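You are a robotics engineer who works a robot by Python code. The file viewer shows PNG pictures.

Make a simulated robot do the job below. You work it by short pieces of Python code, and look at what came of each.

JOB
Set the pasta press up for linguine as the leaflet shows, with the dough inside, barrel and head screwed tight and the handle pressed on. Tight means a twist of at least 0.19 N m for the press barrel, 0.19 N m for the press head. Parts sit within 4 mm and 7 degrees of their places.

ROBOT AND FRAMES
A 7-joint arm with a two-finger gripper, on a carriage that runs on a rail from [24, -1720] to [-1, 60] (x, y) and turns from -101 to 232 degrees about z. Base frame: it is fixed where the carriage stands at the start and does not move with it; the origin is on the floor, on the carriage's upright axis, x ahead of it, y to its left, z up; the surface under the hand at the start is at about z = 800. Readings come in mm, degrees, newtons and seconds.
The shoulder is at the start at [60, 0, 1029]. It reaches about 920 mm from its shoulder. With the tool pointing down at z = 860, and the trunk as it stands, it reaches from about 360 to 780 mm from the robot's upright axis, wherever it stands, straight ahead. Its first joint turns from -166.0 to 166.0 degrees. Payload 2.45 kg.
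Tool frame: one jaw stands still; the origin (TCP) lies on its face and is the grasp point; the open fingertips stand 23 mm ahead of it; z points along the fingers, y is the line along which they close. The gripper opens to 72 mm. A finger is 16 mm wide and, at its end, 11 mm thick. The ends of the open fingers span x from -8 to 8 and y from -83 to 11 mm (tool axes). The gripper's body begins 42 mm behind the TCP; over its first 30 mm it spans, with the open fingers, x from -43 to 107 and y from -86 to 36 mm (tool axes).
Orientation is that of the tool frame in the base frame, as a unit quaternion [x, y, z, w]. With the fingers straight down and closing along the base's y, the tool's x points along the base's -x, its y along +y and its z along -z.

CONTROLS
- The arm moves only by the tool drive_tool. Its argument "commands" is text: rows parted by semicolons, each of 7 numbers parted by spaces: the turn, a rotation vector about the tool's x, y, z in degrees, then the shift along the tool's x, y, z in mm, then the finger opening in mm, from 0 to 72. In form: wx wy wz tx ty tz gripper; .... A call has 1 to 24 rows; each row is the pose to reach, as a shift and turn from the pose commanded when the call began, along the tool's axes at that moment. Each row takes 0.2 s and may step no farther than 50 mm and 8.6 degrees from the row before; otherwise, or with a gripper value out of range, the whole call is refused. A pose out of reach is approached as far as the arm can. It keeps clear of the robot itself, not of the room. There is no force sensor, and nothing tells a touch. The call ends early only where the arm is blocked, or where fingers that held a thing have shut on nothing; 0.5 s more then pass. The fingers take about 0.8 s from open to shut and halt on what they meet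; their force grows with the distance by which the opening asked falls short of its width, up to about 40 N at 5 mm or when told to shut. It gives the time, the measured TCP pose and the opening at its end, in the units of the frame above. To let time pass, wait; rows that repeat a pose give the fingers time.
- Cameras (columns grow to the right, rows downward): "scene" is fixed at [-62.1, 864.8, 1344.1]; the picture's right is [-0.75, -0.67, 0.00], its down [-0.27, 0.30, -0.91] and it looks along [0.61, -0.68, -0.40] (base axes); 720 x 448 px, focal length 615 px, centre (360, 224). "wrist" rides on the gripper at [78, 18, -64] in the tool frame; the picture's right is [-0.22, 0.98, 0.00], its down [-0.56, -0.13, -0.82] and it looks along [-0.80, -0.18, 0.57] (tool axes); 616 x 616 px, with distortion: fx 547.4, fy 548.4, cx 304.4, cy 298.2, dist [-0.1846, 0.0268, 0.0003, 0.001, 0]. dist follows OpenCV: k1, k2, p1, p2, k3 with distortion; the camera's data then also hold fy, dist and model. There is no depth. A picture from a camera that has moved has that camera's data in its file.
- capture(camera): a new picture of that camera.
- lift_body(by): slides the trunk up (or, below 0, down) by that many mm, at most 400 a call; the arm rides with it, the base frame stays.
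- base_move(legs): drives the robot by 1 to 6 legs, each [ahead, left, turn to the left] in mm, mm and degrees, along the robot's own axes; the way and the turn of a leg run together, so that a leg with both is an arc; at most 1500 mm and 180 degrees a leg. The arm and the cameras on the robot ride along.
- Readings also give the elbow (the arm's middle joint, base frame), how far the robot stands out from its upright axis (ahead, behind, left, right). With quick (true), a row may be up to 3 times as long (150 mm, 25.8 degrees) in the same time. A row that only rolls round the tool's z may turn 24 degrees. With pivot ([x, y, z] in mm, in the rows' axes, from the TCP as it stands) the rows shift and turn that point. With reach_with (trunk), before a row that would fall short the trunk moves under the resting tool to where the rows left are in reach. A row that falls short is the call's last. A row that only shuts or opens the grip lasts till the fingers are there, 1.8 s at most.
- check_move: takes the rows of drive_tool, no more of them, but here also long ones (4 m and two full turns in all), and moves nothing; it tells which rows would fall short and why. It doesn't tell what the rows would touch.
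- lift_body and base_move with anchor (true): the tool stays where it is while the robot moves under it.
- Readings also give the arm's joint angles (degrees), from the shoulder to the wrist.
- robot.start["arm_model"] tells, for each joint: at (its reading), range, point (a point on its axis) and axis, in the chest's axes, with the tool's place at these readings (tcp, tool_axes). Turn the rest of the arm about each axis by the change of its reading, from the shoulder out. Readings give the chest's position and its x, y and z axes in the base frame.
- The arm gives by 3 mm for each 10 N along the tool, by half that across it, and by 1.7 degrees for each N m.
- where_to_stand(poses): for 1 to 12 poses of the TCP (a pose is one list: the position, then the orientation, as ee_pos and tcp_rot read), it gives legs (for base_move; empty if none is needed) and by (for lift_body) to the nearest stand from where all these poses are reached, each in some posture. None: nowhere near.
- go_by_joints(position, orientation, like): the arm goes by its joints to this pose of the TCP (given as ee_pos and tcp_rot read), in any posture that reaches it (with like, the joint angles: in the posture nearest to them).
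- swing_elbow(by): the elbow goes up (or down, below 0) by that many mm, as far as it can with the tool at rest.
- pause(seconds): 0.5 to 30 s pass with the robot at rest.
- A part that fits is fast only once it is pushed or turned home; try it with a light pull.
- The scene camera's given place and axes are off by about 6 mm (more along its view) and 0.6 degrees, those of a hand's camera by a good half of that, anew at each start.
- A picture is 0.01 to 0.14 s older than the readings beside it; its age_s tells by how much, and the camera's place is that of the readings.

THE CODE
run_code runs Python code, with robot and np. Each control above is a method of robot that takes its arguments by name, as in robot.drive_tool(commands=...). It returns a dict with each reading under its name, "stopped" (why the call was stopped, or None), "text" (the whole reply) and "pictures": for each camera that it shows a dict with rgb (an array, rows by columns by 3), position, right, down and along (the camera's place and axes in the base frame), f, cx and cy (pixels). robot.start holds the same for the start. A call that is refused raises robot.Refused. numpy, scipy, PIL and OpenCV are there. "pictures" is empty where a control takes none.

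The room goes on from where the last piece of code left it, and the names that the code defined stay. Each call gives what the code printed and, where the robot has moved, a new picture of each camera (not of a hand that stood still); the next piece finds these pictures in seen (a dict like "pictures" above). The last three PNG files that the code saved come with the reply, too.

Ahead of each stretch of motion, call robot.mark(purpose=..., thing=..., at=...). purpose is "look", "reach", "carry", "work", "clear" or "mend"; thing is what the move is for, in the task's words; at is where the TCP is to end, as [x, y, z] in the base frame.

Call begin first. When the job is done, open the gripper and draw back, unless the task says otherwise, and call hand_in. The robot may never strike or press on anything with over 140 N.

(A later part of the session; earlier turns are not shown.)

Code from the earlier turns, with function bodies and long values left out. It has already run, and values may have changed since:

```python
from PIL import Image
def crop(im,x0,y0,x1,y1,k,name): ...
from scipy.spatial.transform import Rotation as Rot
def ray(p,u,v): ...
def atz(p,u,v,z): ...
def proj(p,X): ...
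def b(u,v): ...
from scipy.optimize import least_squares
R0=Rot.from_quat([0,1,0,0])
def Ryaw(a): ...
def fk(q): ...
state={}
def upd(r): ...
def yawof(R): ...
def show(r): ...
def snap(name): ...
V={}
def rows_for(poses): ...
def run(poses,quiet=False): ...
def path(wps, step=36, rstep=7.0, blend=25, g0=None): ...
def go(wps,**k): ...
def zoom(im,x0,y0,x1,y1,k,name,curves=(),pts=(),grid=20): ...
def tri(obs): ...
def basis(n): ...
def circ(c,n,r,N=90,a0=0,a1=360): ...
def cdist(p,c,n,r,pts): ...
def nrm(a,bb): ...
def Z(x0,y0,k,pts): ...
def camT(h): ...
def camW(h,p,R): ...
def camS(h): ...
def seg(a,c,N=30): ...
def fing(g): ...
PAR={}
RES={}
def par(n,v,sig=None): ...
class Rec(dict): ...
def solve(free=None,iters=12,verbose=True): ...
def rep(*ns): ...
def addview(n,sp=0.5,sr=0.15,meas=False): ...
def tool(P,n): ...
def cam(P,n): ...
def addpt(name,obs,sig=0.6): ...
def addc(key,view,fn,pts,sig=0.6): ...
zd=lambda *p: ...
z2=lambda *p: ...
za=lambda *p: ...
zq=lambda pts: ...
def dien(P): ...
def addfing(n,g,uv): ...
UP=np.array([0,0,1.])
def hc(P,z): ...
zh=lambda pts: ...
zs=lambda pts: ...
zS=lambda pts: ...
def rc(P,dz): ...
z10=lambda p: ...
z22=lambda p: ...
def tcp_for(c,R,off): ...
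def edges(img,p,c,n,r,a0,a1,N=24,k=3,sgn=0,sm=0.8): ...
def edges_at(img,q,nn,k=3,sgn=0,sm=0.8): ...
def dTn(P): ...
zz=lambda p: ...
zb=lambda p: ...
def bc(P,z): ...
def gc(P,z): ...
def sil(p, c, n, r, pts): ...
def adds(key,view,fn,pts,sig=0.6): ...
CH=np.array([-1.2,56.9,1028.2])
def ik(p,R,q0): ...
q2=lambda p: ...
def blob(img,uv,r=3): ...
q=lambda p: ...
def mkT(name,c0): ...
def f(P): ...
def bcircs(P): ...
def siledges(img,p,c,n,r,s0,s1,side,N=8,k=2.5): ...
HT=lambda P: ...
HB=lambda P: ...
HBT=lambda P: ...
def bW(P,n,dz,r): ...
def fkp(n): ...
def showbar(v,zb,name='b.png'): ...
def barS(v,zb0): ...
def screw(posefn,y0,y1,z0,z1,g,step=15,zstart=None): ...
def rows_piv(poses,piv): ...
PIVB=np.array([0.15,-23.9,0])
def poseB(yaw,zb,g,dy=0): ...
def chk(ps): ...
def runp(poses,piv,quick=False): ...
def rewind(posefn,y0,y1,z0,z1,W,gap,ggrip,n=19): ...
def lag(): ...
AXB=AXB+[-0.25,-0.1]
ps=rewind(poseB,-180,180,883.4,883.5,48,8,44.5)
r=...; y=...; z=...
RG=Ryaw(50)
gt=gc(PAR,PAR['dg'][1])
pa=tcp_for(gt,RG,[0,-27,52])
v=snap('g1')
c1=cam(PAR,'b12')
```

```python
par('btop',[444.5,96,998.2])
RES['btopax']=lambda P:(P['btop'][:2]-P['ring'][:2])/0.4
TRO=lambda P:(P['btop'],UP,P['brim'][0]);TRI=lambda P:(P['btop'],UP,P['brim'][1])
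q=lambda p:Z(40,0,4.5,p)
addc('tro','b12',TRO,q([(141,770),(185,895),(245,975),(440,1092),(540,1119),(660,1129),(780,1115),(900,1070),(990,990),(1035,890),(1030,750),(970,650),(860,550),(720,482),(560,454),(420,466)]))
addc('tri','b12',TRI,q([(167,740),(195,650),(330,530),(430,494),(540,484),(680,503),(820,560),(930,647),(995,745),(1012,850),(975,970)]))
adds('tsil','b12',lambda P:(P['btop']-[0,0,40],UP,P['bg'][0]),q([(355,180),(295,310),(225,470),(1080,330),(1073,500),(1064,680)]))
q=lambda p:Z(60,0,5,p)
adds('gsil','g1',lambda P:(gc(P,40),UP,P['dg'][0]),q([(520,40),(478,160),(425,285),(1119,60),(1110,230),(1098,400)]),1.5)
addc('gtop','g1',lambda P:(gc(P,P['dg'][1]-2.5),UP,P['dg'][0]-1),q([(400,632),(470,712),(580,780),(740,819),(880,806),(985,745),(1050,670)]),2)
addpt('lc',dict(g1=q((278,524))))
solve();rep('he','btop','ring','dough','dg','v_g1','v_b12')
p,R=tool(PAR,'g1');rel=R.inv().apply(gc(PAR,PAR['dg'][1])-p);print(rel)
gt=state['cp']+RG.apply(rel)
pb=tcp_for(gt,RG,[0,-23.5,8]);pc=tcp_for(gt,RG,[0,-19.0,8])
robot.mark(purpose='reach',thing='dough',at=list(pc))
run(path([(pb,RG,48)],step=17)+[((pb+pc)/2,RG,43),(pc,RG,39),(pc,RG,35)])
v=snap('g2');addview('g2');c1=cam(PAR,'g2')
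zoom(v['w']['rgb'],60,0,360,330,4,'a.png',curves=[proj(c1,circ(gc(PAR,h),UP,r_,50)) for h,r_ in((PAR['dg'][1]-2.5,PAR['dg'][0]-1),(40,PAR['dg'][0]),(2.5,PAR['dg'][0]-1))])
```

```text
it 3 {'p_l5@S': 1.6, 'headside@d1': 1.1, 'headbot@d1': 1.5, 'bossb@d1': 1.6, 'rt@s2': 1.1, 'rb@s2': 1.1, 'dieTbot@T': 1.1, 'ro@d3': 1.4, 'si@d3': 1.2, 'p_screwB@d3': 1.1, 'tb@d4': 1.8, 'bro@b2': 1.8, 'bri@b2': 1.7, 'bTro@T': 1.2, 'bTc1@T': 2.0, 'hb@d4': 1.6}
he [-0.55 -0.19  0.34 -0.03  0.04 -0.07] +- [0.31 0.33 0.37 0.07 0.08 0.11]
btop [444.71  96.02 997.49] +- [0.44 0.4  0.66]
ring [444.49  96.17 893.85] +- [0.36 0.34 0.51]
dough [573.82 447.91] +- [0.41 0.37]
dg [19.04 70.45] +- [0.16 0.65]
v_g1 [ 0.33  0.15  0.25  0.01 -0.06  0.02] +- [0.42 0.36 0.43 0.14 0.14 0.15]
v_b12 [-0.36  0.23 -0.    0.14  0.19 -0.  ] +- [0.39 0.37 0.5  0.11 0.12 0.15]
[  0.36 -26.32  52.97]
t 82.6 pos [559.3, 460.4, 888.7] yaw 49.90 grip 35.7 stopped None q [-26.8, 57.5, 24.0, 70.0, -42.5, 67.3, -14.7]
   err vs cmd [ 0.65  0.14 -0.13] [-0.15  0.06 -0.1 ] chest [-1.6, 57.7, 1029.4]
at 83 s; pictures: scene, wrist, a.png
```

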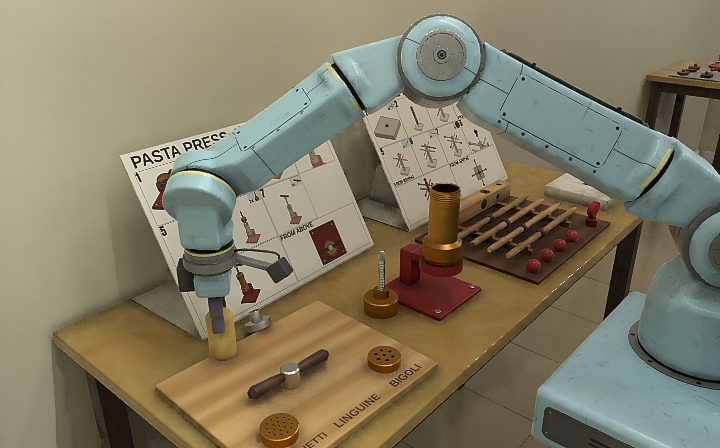

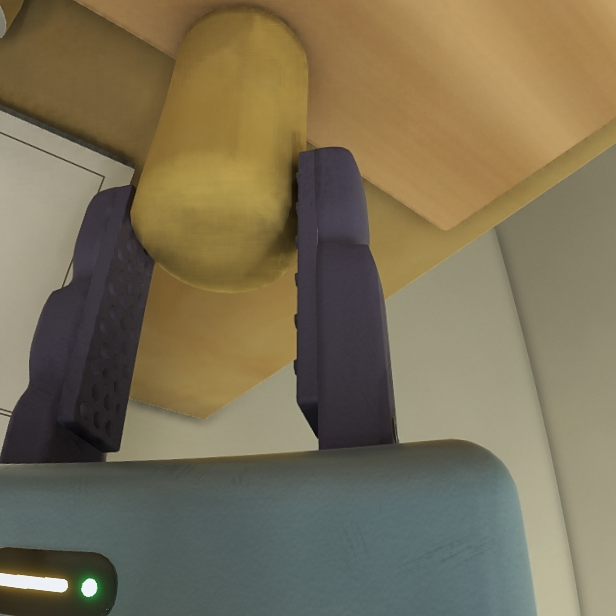

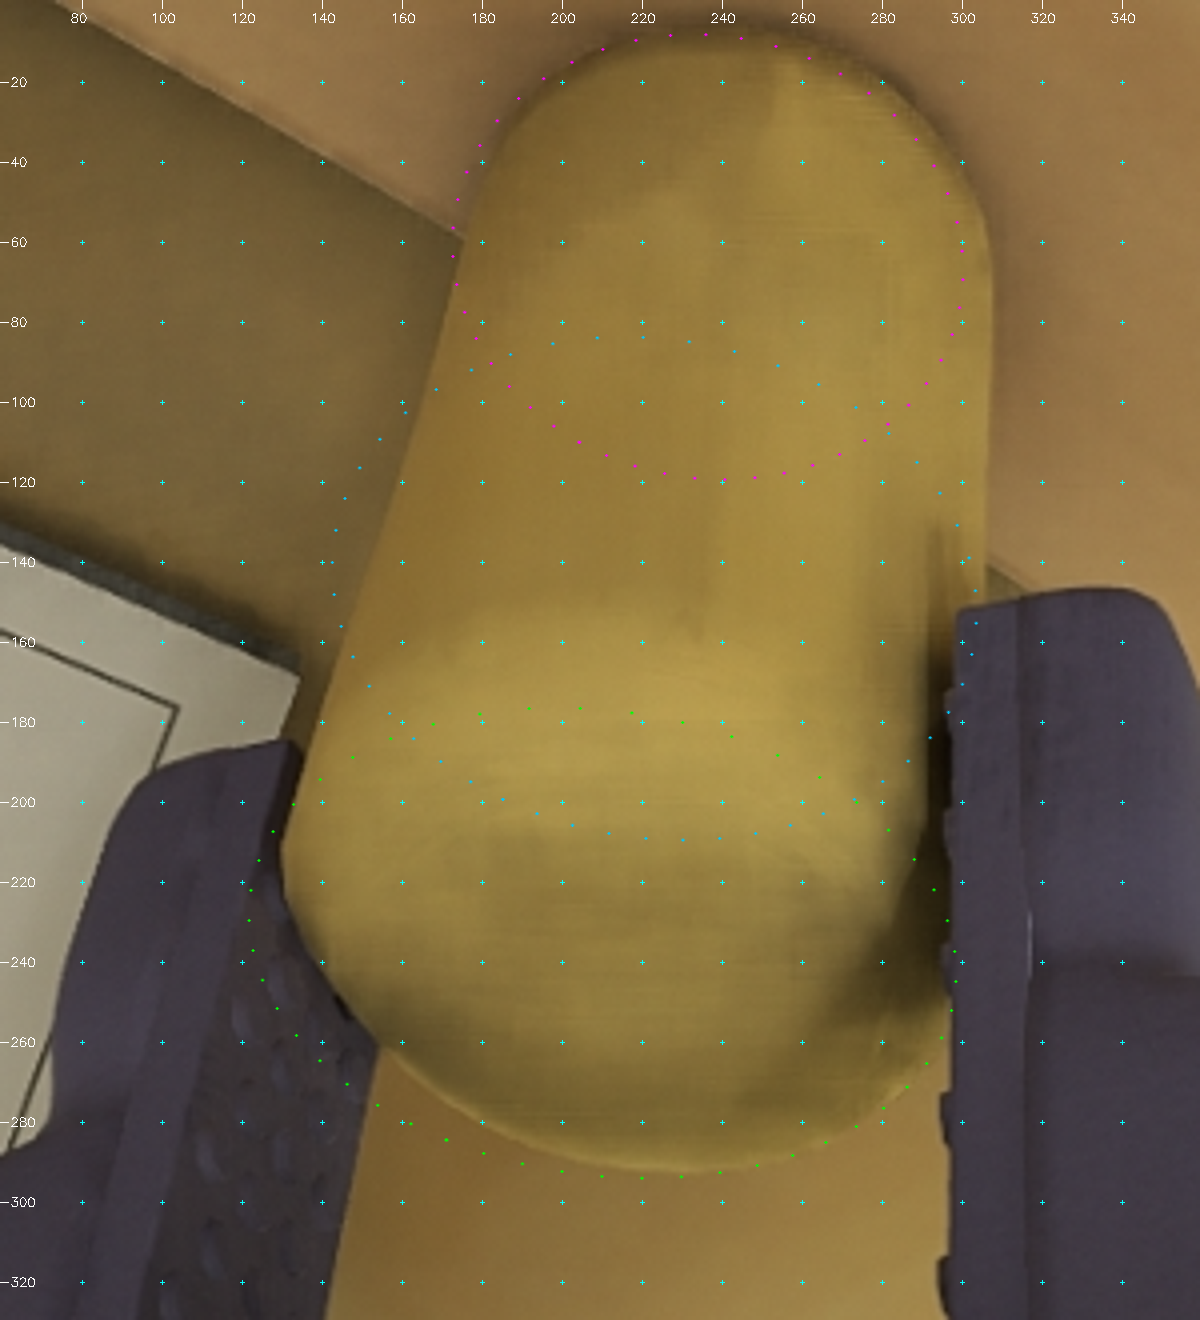

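```python
ct=cam(PAR,'T')
def gap(uv): return least_squares(lambda g:proj(ct,[8,-g[0]-PAR['pad'][0],23])[0]-uv,[40]).x
q=lambda p:Z(60,0,4,p)
print(gap(q((291,739))),gap(np.array([45.5,203.5])),PAR['pad'])
gT=mkT('gT',[0,-18,8]);par('gTr',[18.5],1)
adds('gTs','T',lambda P:gT(P,35,P['gTr'][0]),q([(455,275),(430,375),(400,478),(360,590),(325,690),(992,320),(990,430),(986,560)]),1.5)
addc('gTt','T',lambda P:gT(P,2.5,P['gTr'][0]-1.5),q([(430,1092),(520,1143),(620,1168),(720,1171),(820,1150),(900,1100)]),2)
addc('gTb','T',lambda P:gT(P,P['dg'][1]-2.5,P['gTr'][0]-1.5),q([(530,105),(610,52),(710,35),(820,50),(910,103)]),2)
solve(free=['gT','gTn','gTr']);rep('gT','gTn','gTr');print(gT(PAR,70.4,0))
```

```text
[35.3] [58.] [0.74]
it 3 {}
gT [  1.25 -17.04   4.69] +- [3.16 1.64 2.34]
gTn [1.26 0.69] +- [1.63 1.06]
gTr [17.6] +- [0.5]
(array([  2.8 , -16.19,  75.07]), array([0.02, 0.01, 1.  ]), 0)
at 83 s; pictures: none, as the robot has not moved
```

```python
offG=np.array([0.3,-17.6,78.3])
ph=tcp_for(PAR['btop']+[0,0,8],RG,offG);p0=state['cp'].copy()
robot.mark(purpose='carry',thing='dough',at=list(ph-[0,0,61]))
state['g']=32
run([(p0,RG,32)]+path([(p0+[-4,-6,70],RG,32),([480,240,1088],RG,32),(ph+[6,22,10],RG,32),(ph,RG,32)],step=36,blend=45))
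v=snap('g3');addview('g3');c1=cam(PAR,'g3');cs=cam(PAR,'S')
zoom(v['w']['rgb'],60,0,360,330,4,'a.png',curves=[proj(c1,circ(*f(PAR),50)) for f in(TRO,TRI)]+[proj(ct,circ(offG-[0,0,h],UP,r_,50)) for h,r_ in((2.5,16.8),(35,18),(68,16.8))])
p,R=tool(PAR,'g3')
zoom(v['s']['rgb'],410,115,485,210,12,'b.png',curves=[proj(cs,circ(*TRI(PAR),30))]+[proj(cs,p+R.apply(circ(offG-[0,0,h],UP,r_,30))) for h,r_ in((2.5,16.8),(35,18),(68,16.8))])
```

```text
t 86.5 pos [430.1, 106.9, 1083.1] yaw 50.16 grip 30.4 stopped None q [17.4, 8.4, 27.7, 118.7, -21.9, 63.3, -54.4]
   err vs cmd [-1.32 -0.66 -0.69] [0.   0.   0.16] chest [-1.5, 57.7, 1029.3]
at 87 s; pictures: scene, wrist, a.png, b.png
```

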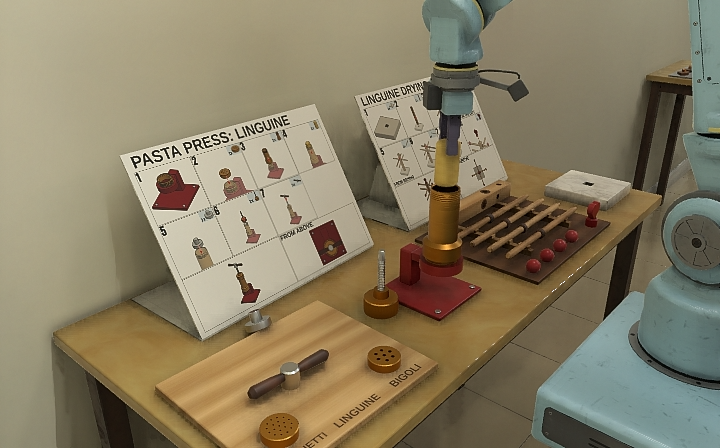

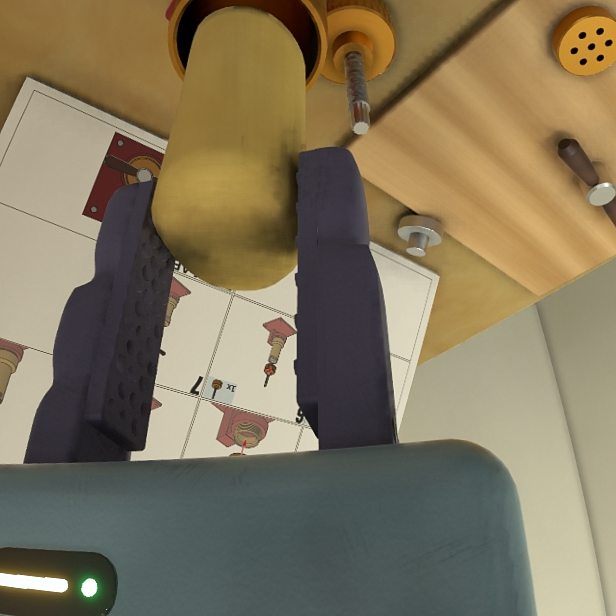

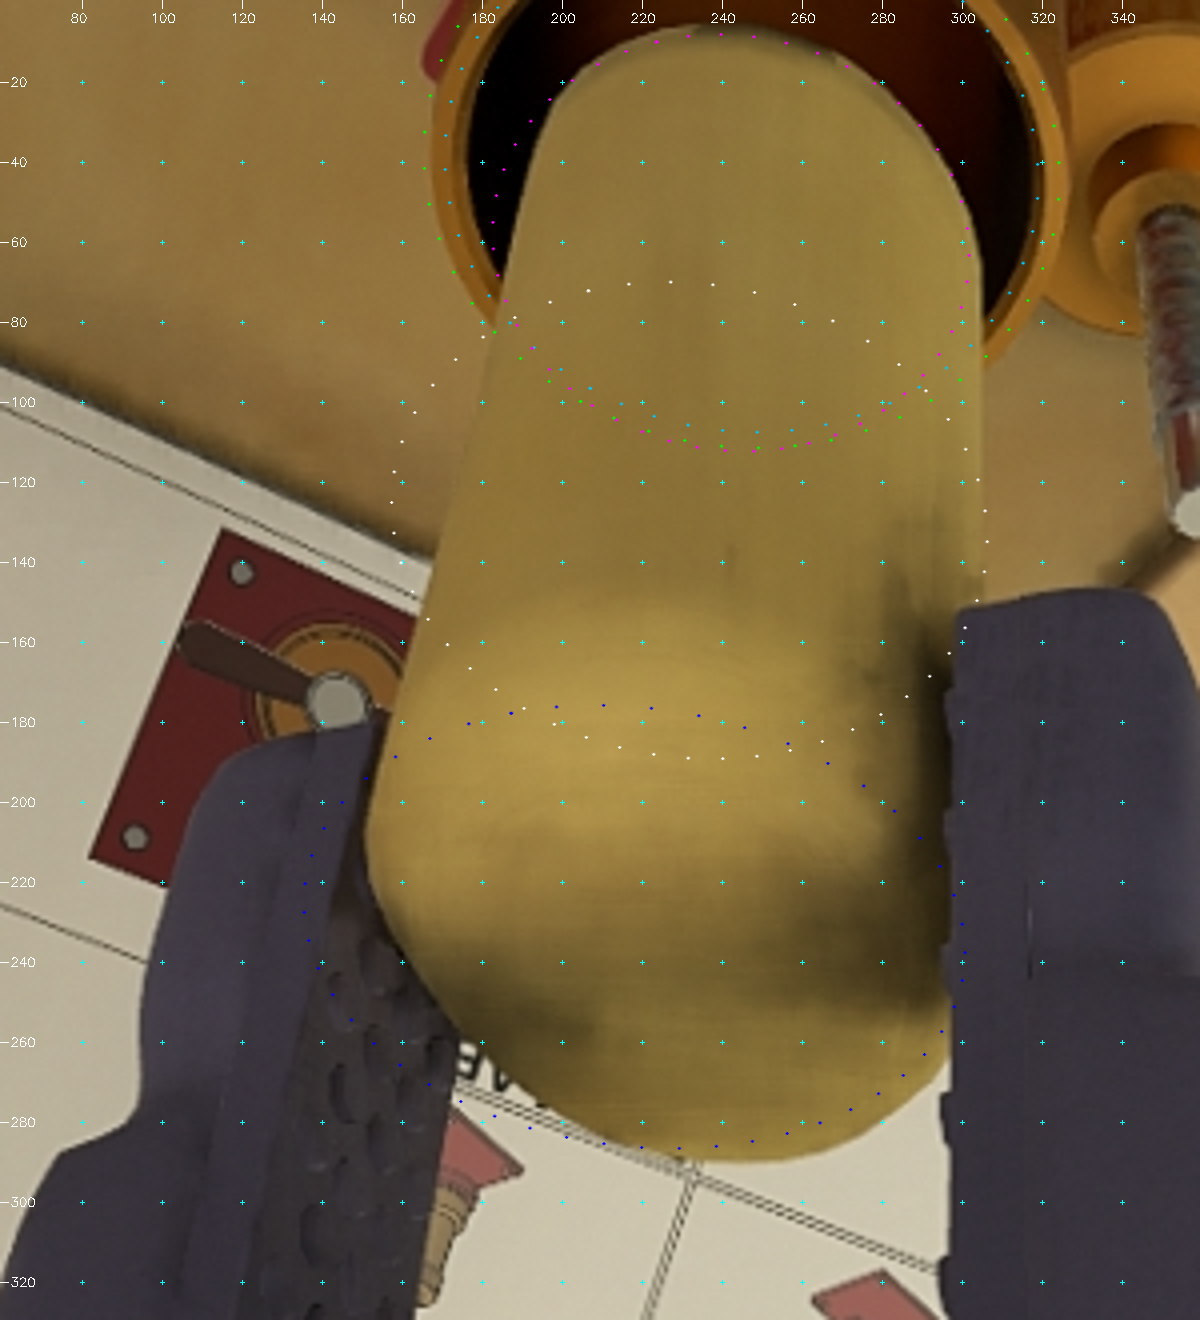

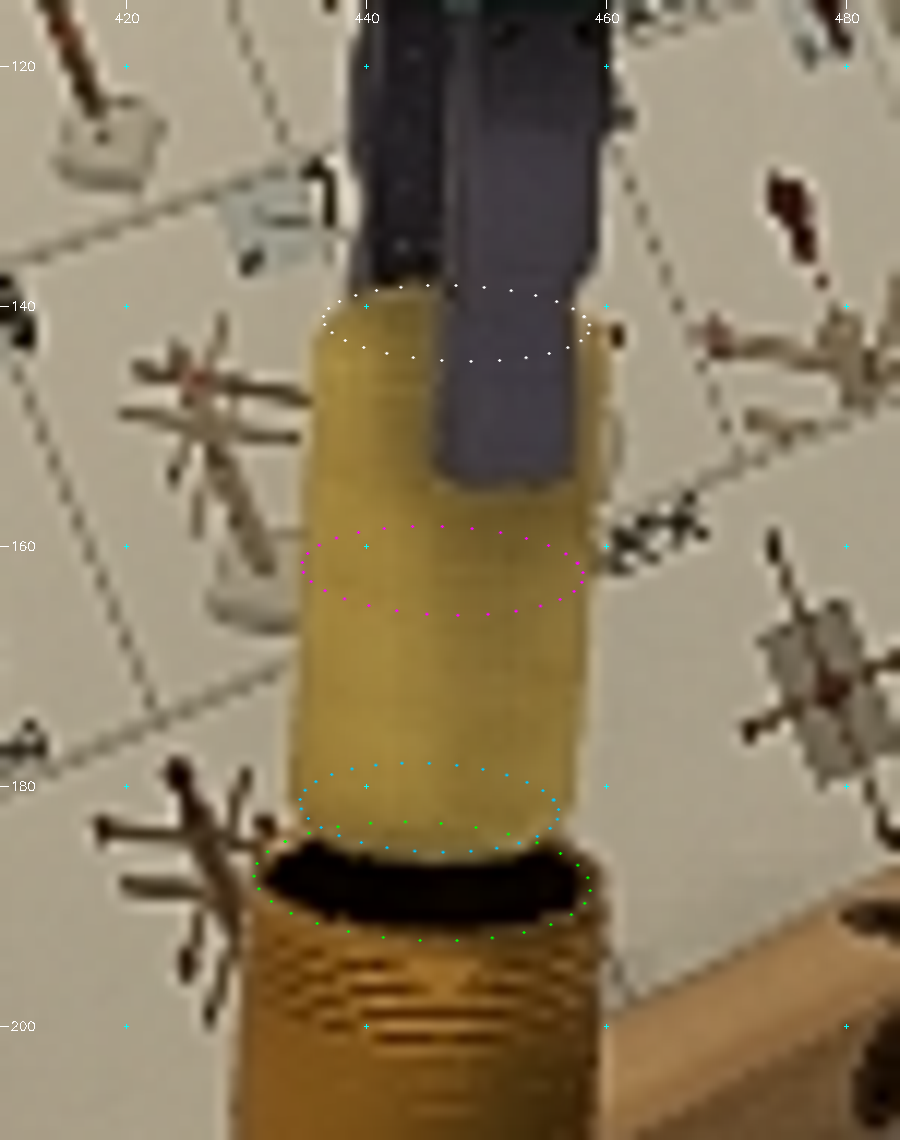

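```python
for k in('gTs@T','gTt@T','gTb@T'): RES.pop(k)
q=lambda p:Z(60,0,4,p)
addc('tro','g3',TRO,q([(462,30),(437,100),(432,170),(447,245),(478,305),(1040,310),(1005,352),(1065,190),(1052,100),(1020,30)]),0.8)
addc('tbore','g3',lambda P:(P['btop']-[0,0,1.2],UP,20.8),q([(468,160),(478,230),(1033,200),(1020,262),(995,305)]),0.8)
addpt('spindle',dict(g3=(360.6,128.7)));addpt('fromabove',dict(g3=q((337,703))))
solve();rep('btop','v_g3')
p,R=tool(PAR,'g3');relB=R.inv().apply(PAR['btop']-p);print('barrel in tool',relB)
for L_,R_ in(((505,270),(983,290)),((475,430),(984,440)),((430,580),(984,570))):
    ys=[]
    for uv in(L_,R_):
        o,d=ray(ct,*q(uv));ys.append(np.arctan2(d[1],-d[0]))
    a=np.mean(ys);print('dough y',o[1]+np.tan(a)*(o[0]-0.3),'half width',np.sin(abs(ys[0]-ys[1])/2)*(o[0])/np.cos(a))
imS=V['g3']['s']['rgb'];c=PAR['btop']
for r_,s0,s1 in((19.5,14,35),(19.5,35,55),(24,-50,-20)):
    e=[np.median(sil(cs,c,UP,r_,siledges(imS,cs,c,UP,r_,s0,s1,sd,10,2))) for sd in(1,-1)];print(e,'right offset mm',(e[0]-e[1])/2*1.62,'r',r_+(e[0]+e[1])/2*1.62,siledges(imS,cs,c,UP,r_,s0,s1,1,2,2)[0])
print(RG.apply([1,0,0])@cs['right'])
```

```text
it 3 {'p_l5@S': 1.6, 'headside@d1': 1.1, 'headbot@d1': 1.5, 'bossb@d1': 1.6, 'rt@s2': 1.1, 'rb@s2': 1.1, 'dieTbot@T': 1.1, 'ro@d3': 1.4, 'si@d3': 1.2, 'p_screwB@d3': 1.1, 'tb@d4': 1.9, 'bro@b2': 1.8, 'bri@b2': 1.7, 'bTro@T': 1.2, 'bTc1@T': 2.0, 'hb@d4': 1.6}
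btop [444.4   96.24 998.01] +- [0.38 0.33 0.55]
v_g3 [-0.01 -0.28 -0.53 -0.08 -0.03  0.17] +- [0.34 0.34 0.38 0.12 0.1  0.12]
barrel in tool [ -0.29 -17.11  85.06]
dough y -15.920632690045739 half width 16.22387408910774
dough y -15.459492555596345 half width 15.816788798566158
dough y -15.664424274746306 half width 15.99980809935533
[np.float64(-0.06884898408959318), np.float64(-0.9649136578302555)] right offset mm 0.7258123857299366 r 18.662652260044922 [457.54 179.9 ]
[np.float64(0.22968229805831064), np.float64(-0.7146913340050665)] right offset mm 0.7649426419713355 r 19.10714268088313 [458.49 167.14]
[np.float64(0.17439095679153294), np.float64(-0.24048837740982254)] right offset mm 0.33605226070309796 r 23.946461089299184 [458.44 217.68]
0.9897856368773905
at 87 s; pictures: none, as the robot has not moved
```

```python
pe=state['cp']+RG.apply([-0.4,-1.4,60.3])
robot.mark(purpose='carry',thing='dough',at=list(pe))
run([(pe+[0,0,h],RG,32) for h in(56,49,41,31,20,10,3.5,0)])
v=snap('g4');addview('g4')
zoom(v['w']['rgb'],60,0,360,330,4,'a.png')
zoom(v['s']['rgb'],410,135,485,230,12,'b.png')
```

```text
t 88.5 pos [432.6, 107.8, 1023.3] yaw 50.05 grip 30.4 stopped None q [15.2, 14.2, 26.5, 124.0, -22.5, 50.9, -46.2]
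   err vs cmd [-0.15  0.83 -0.19] [0.   0.   0.05] chest [-1.5, 57.6, 1029.3]
at 89 s; pictures: scene, wrist, a.png, b.png
```

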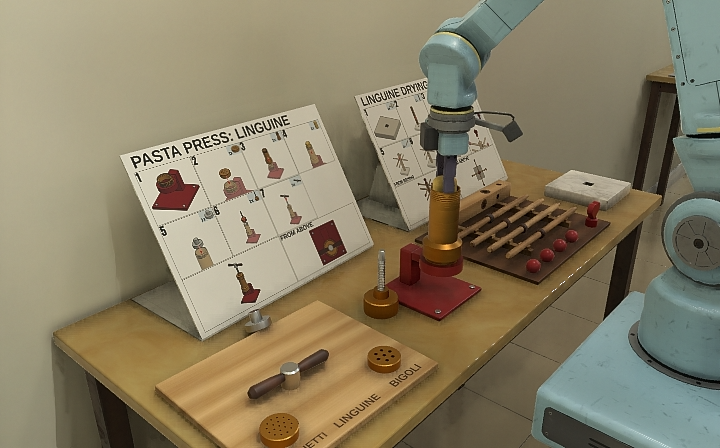

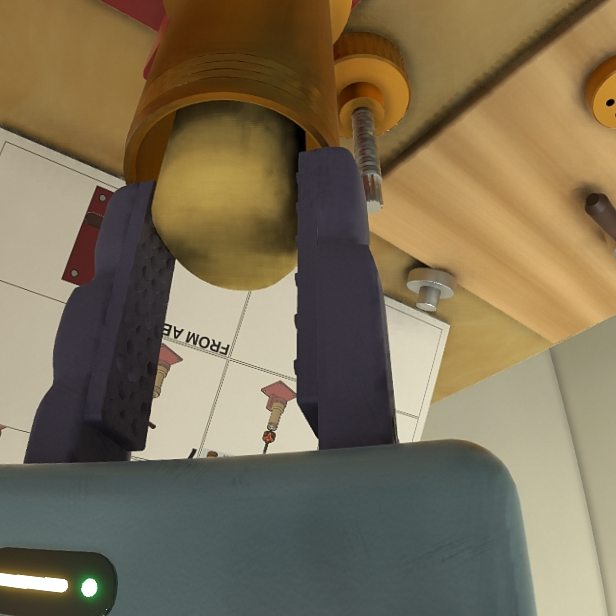

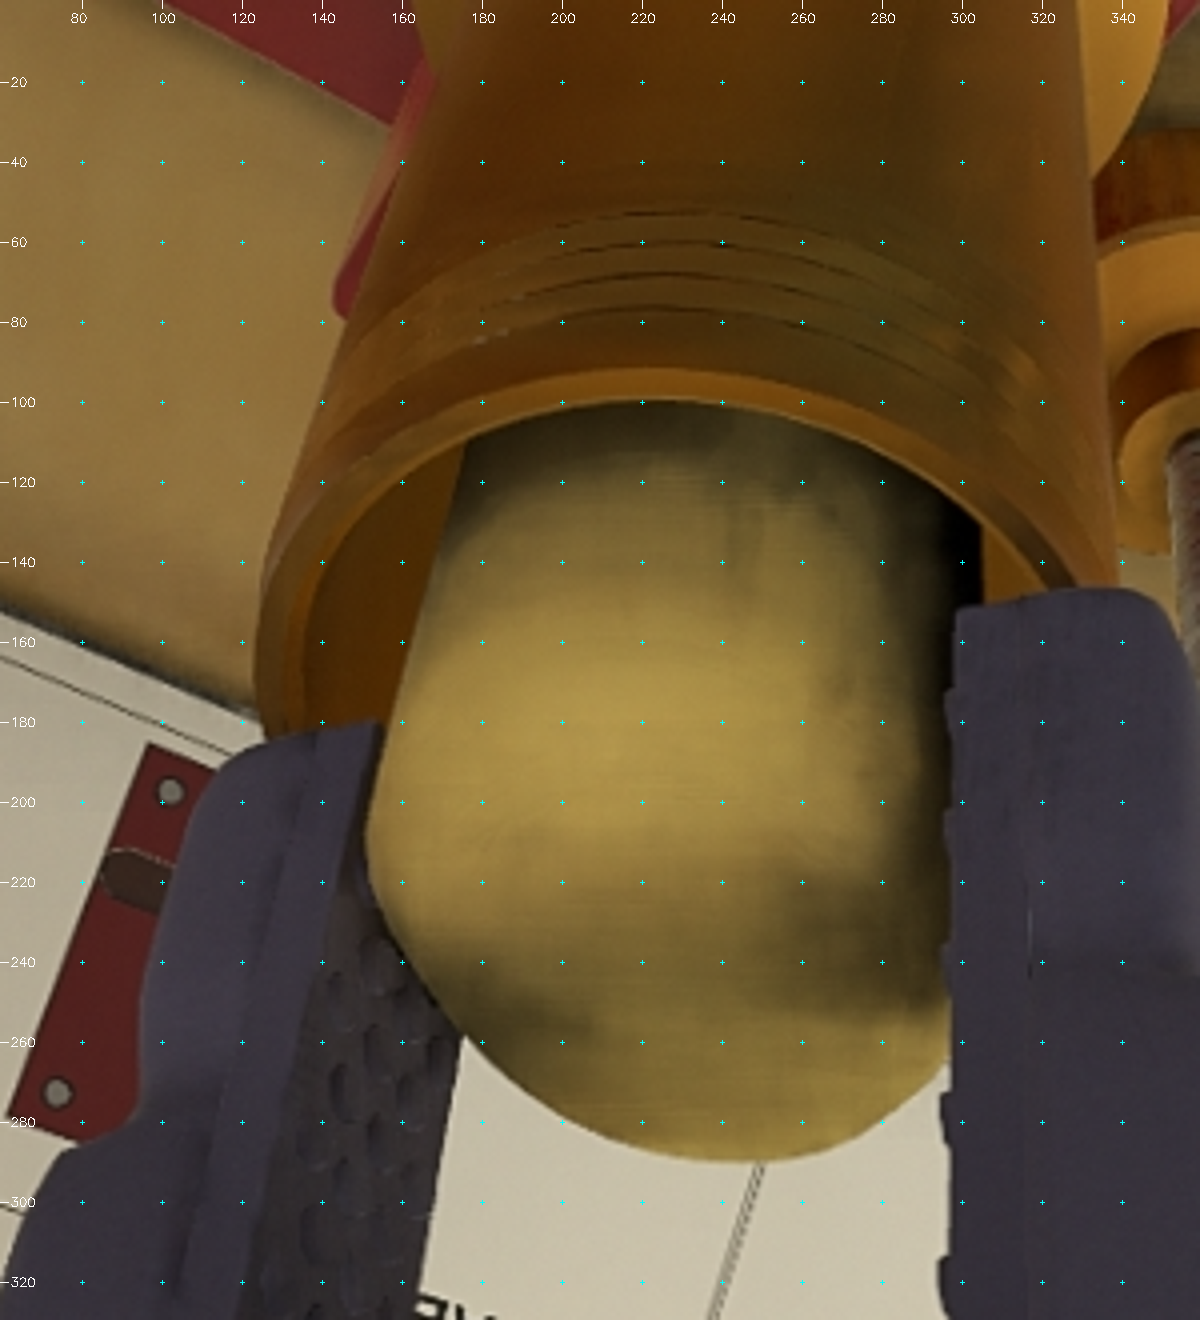

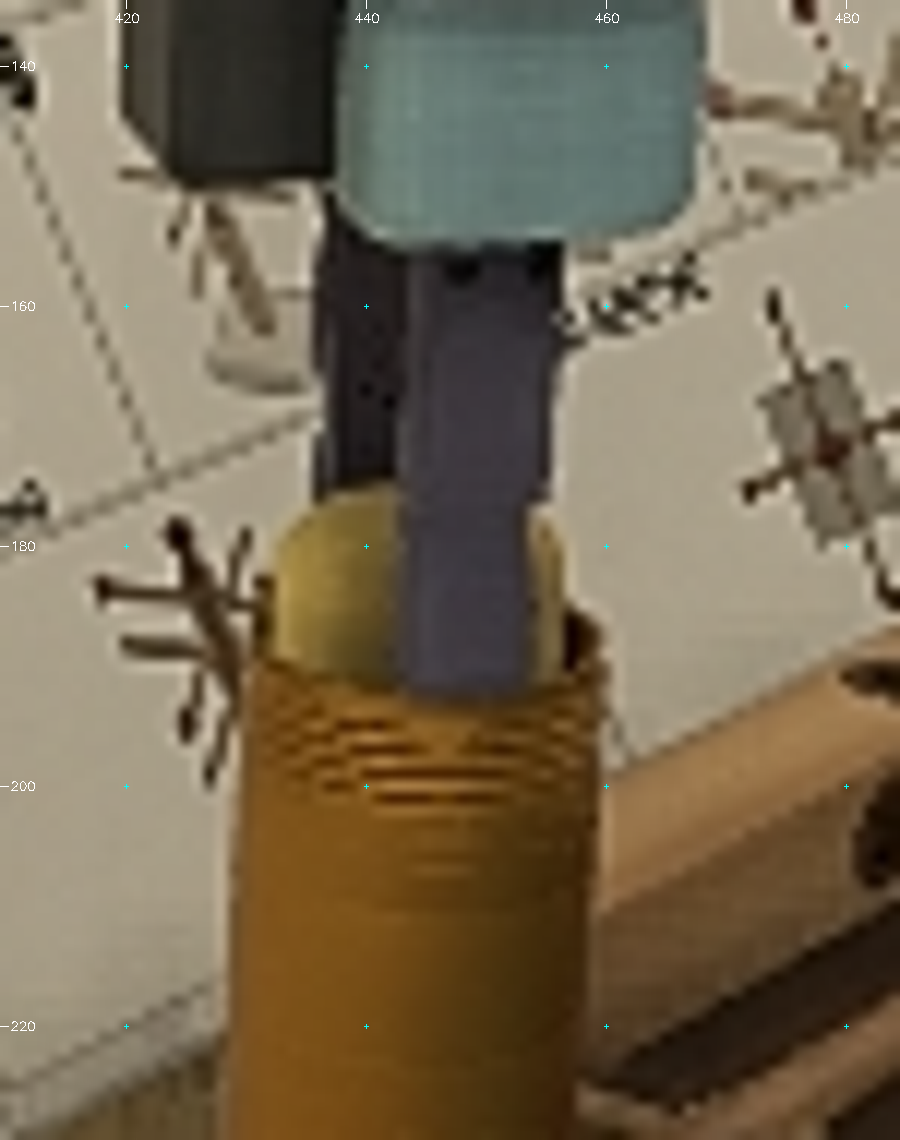

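```python
p0=state['cp'].copy();ty=RG.apply([0,1,0])
robot.mark(purpose='clear',thing='dough',at=list(p0+ty*6+[0,0,25]))
run([(p0+ty*1.5,RG,36),(p0+ty*3.5,RG,41),(p0+ty*6,RG,45),(p0+ty*6+[0,0,7],RG,45),(p0+ty*6+[0,0,25],RG,45)])
v=snap('g5');addview('g5')
zoom(v['w']['rgb'],80,0,360,240,4.5,'a.png',curves=[proj(cam(PAR,'g5'),circ(np.r_[PAR['btop'][:2],971.5],UP,17,40))])
def tile(items,name,k=6):
    ims=[]
    for im_,x0,y0,w_,h_,cv in items:
        zoom(im_,x0,y0,x0+w_,y0+h_,600/w_,'/tmp/t.jpg',curves=cv,grid=10);ims.append(np.array(Image.open('/tmp/t.jpg').resize((600,600))))
    while len(ims)%2: ims.append(ims[0]*0)
    Image.fromarray(np.vstack([np.hstack(ims[i:i+2]) for i in range(0,len(ims),2)])).save(name)
tile([(V['s2']['w']['rgb'],470,85,75,75,[]),(V['d2']['w']['rgb'],516,335,100,100,[]),(V['g4']['w']['rgb'],400,258,60,60,[]),(V['g4']['s']['rgb'],237,300,40,40,[])],'b.png')
```

```text
t 90.0 pos [428.2, 111.9, 1048.7] yaw 50.05 grip 45.0 stopped None q [15.7, 11.1, 27.1, 122.5, -21.7, 55.9, -49.3]
   err vs cmd [0.04 1.07 0.21] [0.   0.   0.05] chest [-1.4, 57.6, 1029.3]
at 90 s; pictures: scene, wrist, a.png, b.png
```

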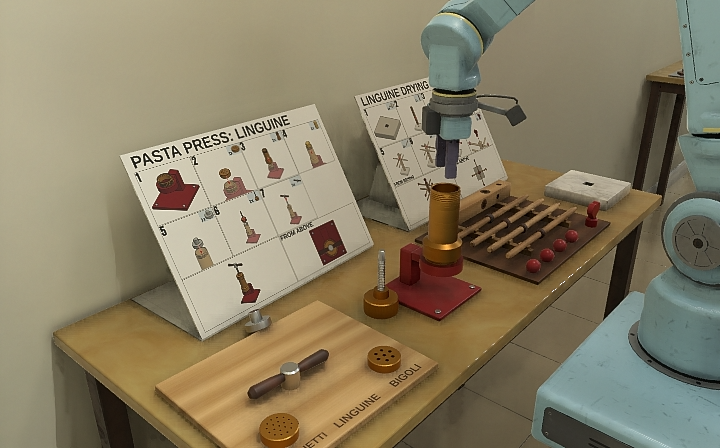

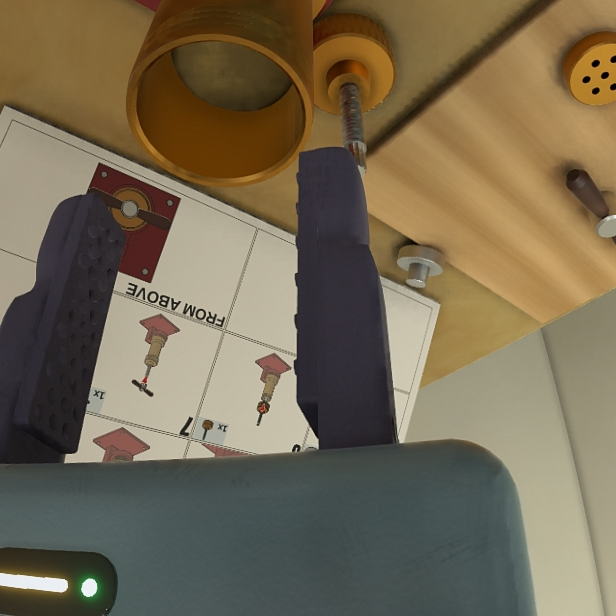

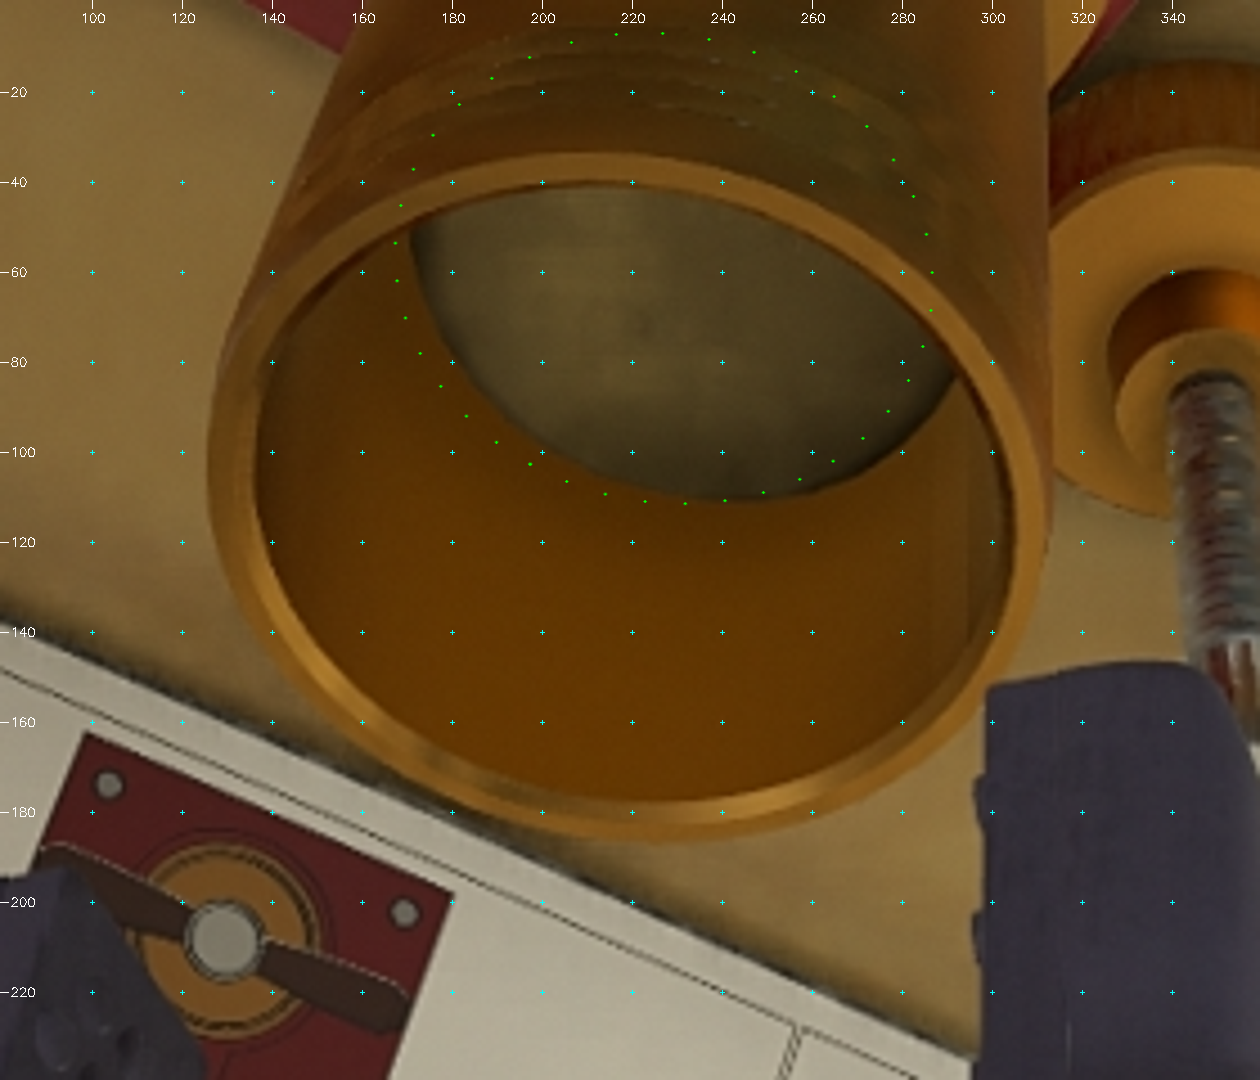

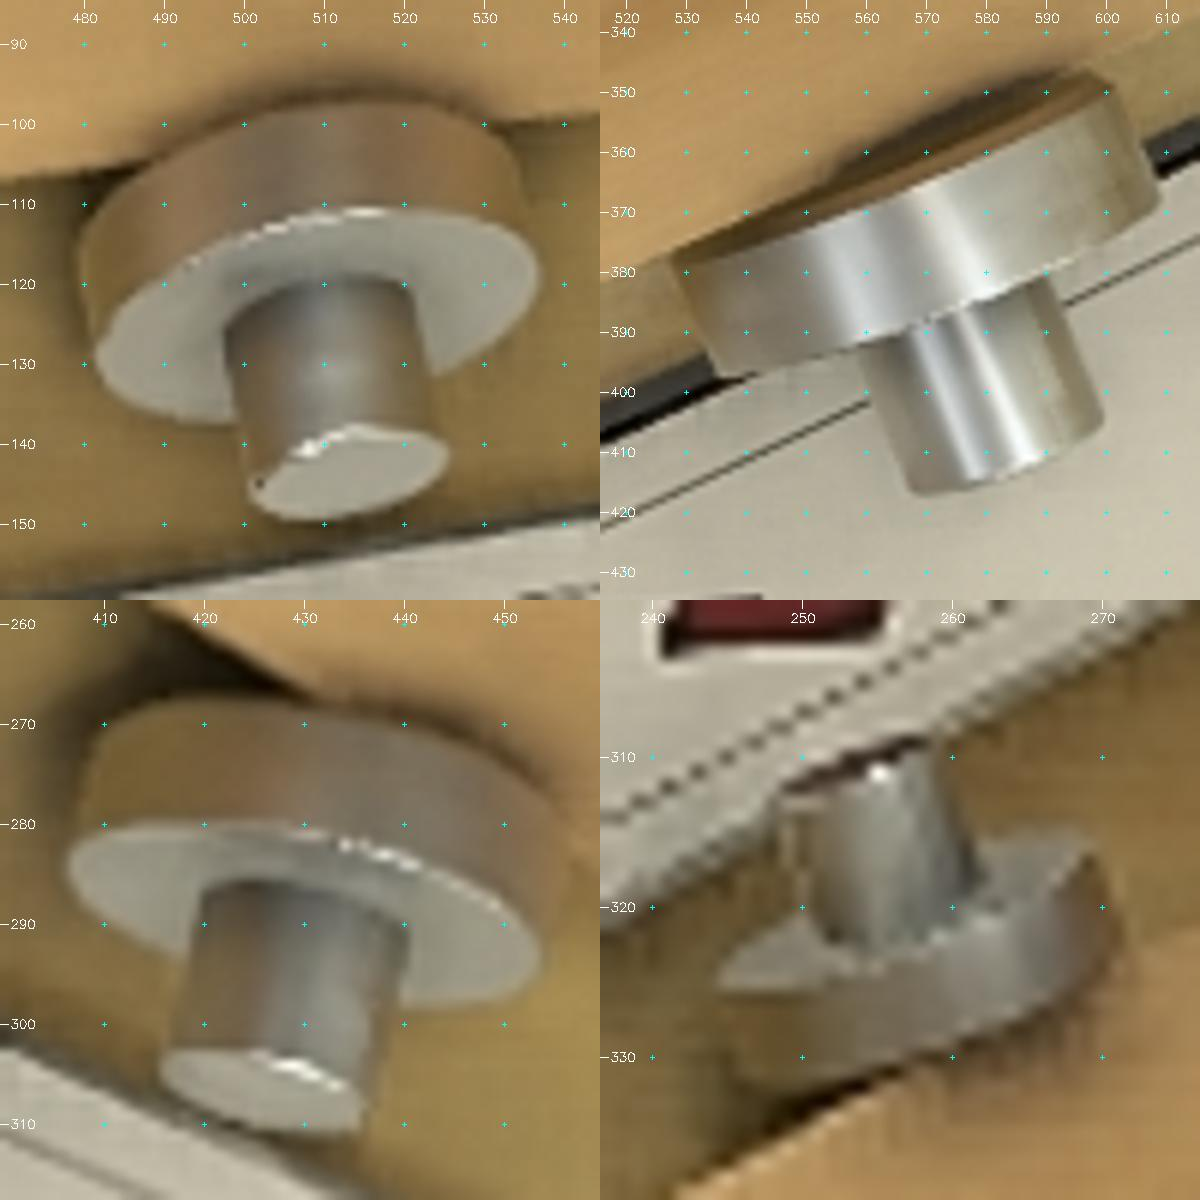

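```python
par('pis',[599,366,817]);par('pisn',[20,0],6);par('pg',[20,11,8.5,18],[2,3,2,4]) # R, disc h, stem r, stem h ; pis = centre of disc top
def pc_(P,dz,r): n=nrm(*P['pisn']);return P['pis']+n*dz,n,r
PC=dict(dt=lambda P:pc_(P,0,P['pg'][0]-0.3),db=lambda P:pc_(P,-P['pg'][1],P['pg'][0]),sb=lambda P:pc_(P,0,P['pg'][2]),st=lambda P:pc_(P,P['pg'][3],P['pg'][2]-0.3))
q=lambda p:Z(470,85,8,p)
addc('pdt','s2',PC['dt'],q([(96,365),(130,305),(200,258),(290,222),(390,208),(480,222),(540,275),(510,330),(450,370),(200,423),(130,408)]))
addc('pdb','s2',PC['db'],q([(85,230),(160,165),(260,118),(370,100),(470,113),(515,150)]),0.8)
addc('pst','s2',PC['st'],q([(248,490),(290,455),(360,428),(420,432),(448,455),(410,497),(330,520),(275,515)]))
addc('psb','s2',PC['sb'],q([(228,320),(280,288),(350,276),(405,286)]))
q=lambda p:Z(516,335,6,np.array(p)-[600,0])
addc('pdt','d2',PC['dt'],q([(780,365),(880,338),(980,303),(1090,255)]))
addc('pst','d2',PC['st'],q([(950,494),(1020,477),(1080,446)]))
adds('pss','d2',PC['sb'],q([(865,380),(895,460),(1062,300),(1095,390)]))
adds('pds','d2',PC['db'],q([(683,300),(705,350),(1128,120),(1150,175)]))
q=lambda p:Z(400,258,10,np.array(p)-[0,600])
addc('pdt','g4',PC['dt'],q([(68,865),(110,830),(220,820),(350,840),(470,888),(540,950),(510,998),(430,1008),(160,948),(95,910)]))
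addc('pdb','g4',PC['db'],q([(110,720),(210,697),(340,708),(460,742),(545,800)]),0.8)
addc('pst','g4',PC['st'],q([(160,1072),(220,1049),(300,1062),(362,1105),(330,1133),(230,1120)]))
q=lambda p:Z(237,300,15,np.array(p)-[600,600])
addc('pdt','S',PC['dt'],q([(720,982),(800,990),(900,968),(1000,925),(1090,845),(1020,833),(770,935)]))
addc('pdb','S',PC['db'],q([(850,1085),(960,1052),(1070,995)]),0.8)
RES['pistop']=lambda P:(pc_(P,P['pg'][3],0)[0]-P['p_piston'])/0.2
RES['pisontable']=lambda P:[(pc_(P,-P['pg'][1],0)[0][2]-(P['pg'][0]-0.5)*np.hypot(*nrm(*P['pisn'])[:2])-P['table'][0])/0.4]
for n_ in('g4','g5'):
    c1=cam(PAR,n_);addc('tri',n_,TRI,edges(V[n_]['w']['rgb'],c1,*TRI(PAR),170,290,12,4,sgn=1),0.8)
q=lambda p:Z(80,0,4.5,p)
addc('tro','g5',TRO,q([(207,470),(232,590),(320,715),(450,800),(650,843),(820,808),(950,725),(1030,600),(1045,490),(1000,360),(880,232),(740,168),(600,152),(450,178),(320,250)]))
addpt('fromabove',dict(g5=q((224,940))))
solve();rep('pis','pisn','pg','btop','he','table')
n=nrm(*PAR['pisn']);Rt=Rot.align_vectors([n],[[0,0,1]])[0]
Lp=np.array([PAR[k] for k in('p_lc','p_l1','p_l2','p_l3','p_l4','p_l5','p_l6','p_fromabove')]);Lc=Lp.mean(0);Ln=np.linalg.svd(Lp-Lc)[2][2];Ln*=-np.sign(Ln[0]);print(Ln)
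box=np.array([[x,y,z] for x in(-43,107) for y in(-86,36) for z in(-42,-72)])
for yw in(0,10,20,30,50,-20,-45,-90):
    R=Rt*Ryaw(yw);p=tcp_for(PAR['pis'],R,[0,-8.5,29]);qq,e=ik(p,R,np.array([-20,50,20,80,-40,70,20-yw]))
    print(yw,p,((p+R.apply(box)-Lc)@Ln).min(),qq,e,robot.check_move(commands=rows_for([(p+n*70,R,30),(p,R,30)]))['text'])
```

```text
it 4 {'p_l5@S': 1.5, 'headside@d1': 1.1, 'headbot@d1': 1.5, 'bossb@d1': 1.6, 'rt@s2': 1.1, 'rb@s2': 1.1, 'dieTbot@T': 1.1, 'ro@d3': 1.4, 'si@d3': 1.2, 'p_screwB@d3': 1.0, 'tb@d4': 1.9, 'bro@b2': 1.8, 'bri@b2': 1.7, 'bTro@T': 1.2, 'bTc1@T': 2.0, 'hb@d4': 1.6, 'tro@g5': 1.7}
pis [596.66 366.96 817.74] +- [0.55 0.41 0.58]
pisn [24.39 -1.2 ] +- [0.42 0.41]
pg [20.5  10.92  9.12 15.74] +- [0.12 0.25 0.12 0.15]
btop [444.42  96.43 997.88] +- [0.35 0.28 0.49]
he [-0.68 -0.29  0.34 -0.04  0.1  -0.12] +- [0.3  0.32 0.36 0.06 0.07 0.1 ]
table [799.34] +- [0.52]
[-0.87 -0.04  0.5 ]
0 [608.67 374.91 844.31] 6.224894016422578 [-18.91  71.92  22.21  47.51 -39.19 100.47   1.56] 0.0034245539704897965 every row is in reach
10 [607.33 374.77 844.91] -3.1920232605885026 [-18.82  71.61  22.3   48.17 -39.02 100.03  -8.12] 0.0032992375720368727 every row is in reach
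20 [606.02 374.38 845.5 ] -14.558392851327891 [-18.7   71.29  22.39  48.85 -38.85  99.57 -17.82] 0.0031747716473091714 every row is in reach
30 [604.8  373.75 846.04] -23.953836171789426 [-18.56  70.98  22.47  49.55 -38.68  99.11 -27.54] 0.003055062562339117 every row is in reach
50 [602.73 371.85 846.94] -35.75860047284085 [-18.24  70.38  22.61  50.87 -38.38  98.24 -47.06] 0.0028418439516144645 every row is in reach
-20 [611.32 374.41 843.1 ] -5.827257430487475 [-19.01  72.47  22.04  46.36 -39.5  101.24  20.95] 0.0036587166866866028 every row is in reach
-45 [614.14 372.44 841.78] -11.276990883591678 [-18.96  72.93  21.87  45.45 -39.78 101.86  45.31] 0.0038657794966638903 every row is in reach
-90 [616.38 366.45 840.63] 2.9011431485804255 [-18.41  72.88  21.8   45.78 -39.81 101.64  89.94] 0.003824607185038076 every row is in reach
at 90 s; pictures: scene, wrist
```

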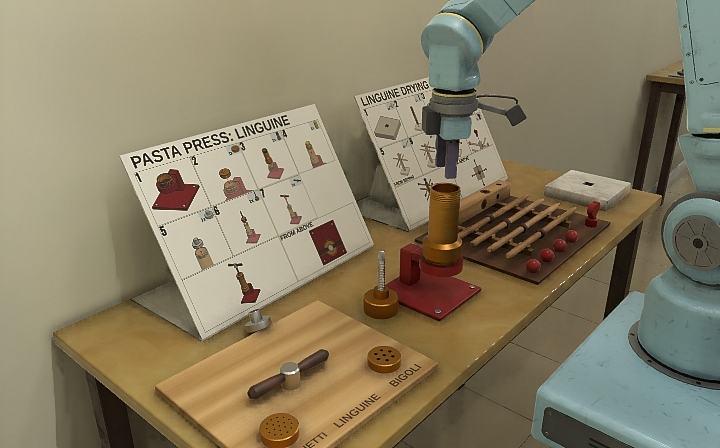

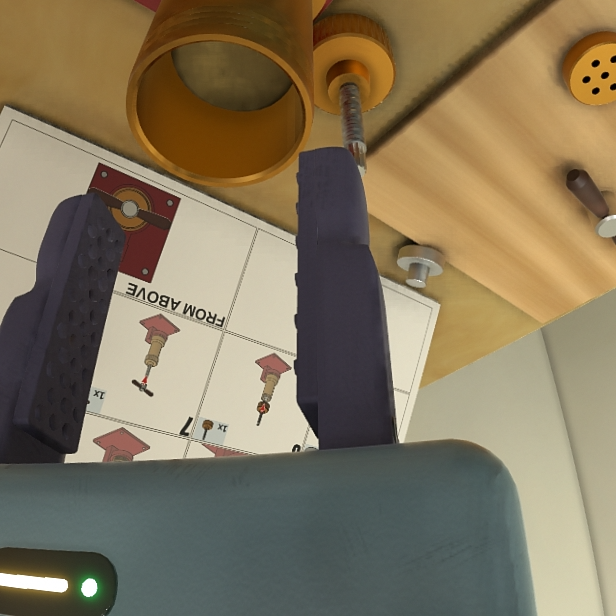

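```python
def Rtilt(yaw,t): return Rot.from_euler('z',yaw,degrees=True)*Rot.from_euler('y',t,degrees=True)*R0
RP=Rtilt(-2,12);sp=pc_(PAR,10,0)[0]
pg=tcp_for(sp,RP,[0,-9.1,17.6]);print(((pg+RP.apply(box)-Lc)@Ln).min())
pa=tcp_for(sp,RP,[0,-17,55]);p0=state['cp'].copy()
ps=path([(p0+[35,80,0],Rtilt(36,2),42),(pa+[-25,-30,45],Rtilt(0,11),36),(pa,RP,34)],step=38,blend=35)
print(robot.check_move(commands=rows_for(ps))['text'])
robot.mark(purpose='reach',thing='piston',at=list(pg))
run(ps)
v=snap('p1');addview('p1');c1=cam(PAR,'p1')
zoom(v['w']['rgb'],130,0,370,220,5.5,'a.png',curves=[proj(c1,circ(*f(PAR),50)) for f in PC.values()])
```

```text
18.978418451284043
every row is in reach
t 93.0 pos [612.9, 384.7, 880.3] yaw -1.84 grip 32.7 stopped None q [-22.1, 62.3, 15.6, 58.7, -32.0, 83.3, 12.0]
   err vs cmd [ 0.09  1.34 -0.34] [-0.19 -0.05  0.18] chest [-1.5, 57.7, 1029.2]
at 93 s; pictures: scene, wrist, a.png
```

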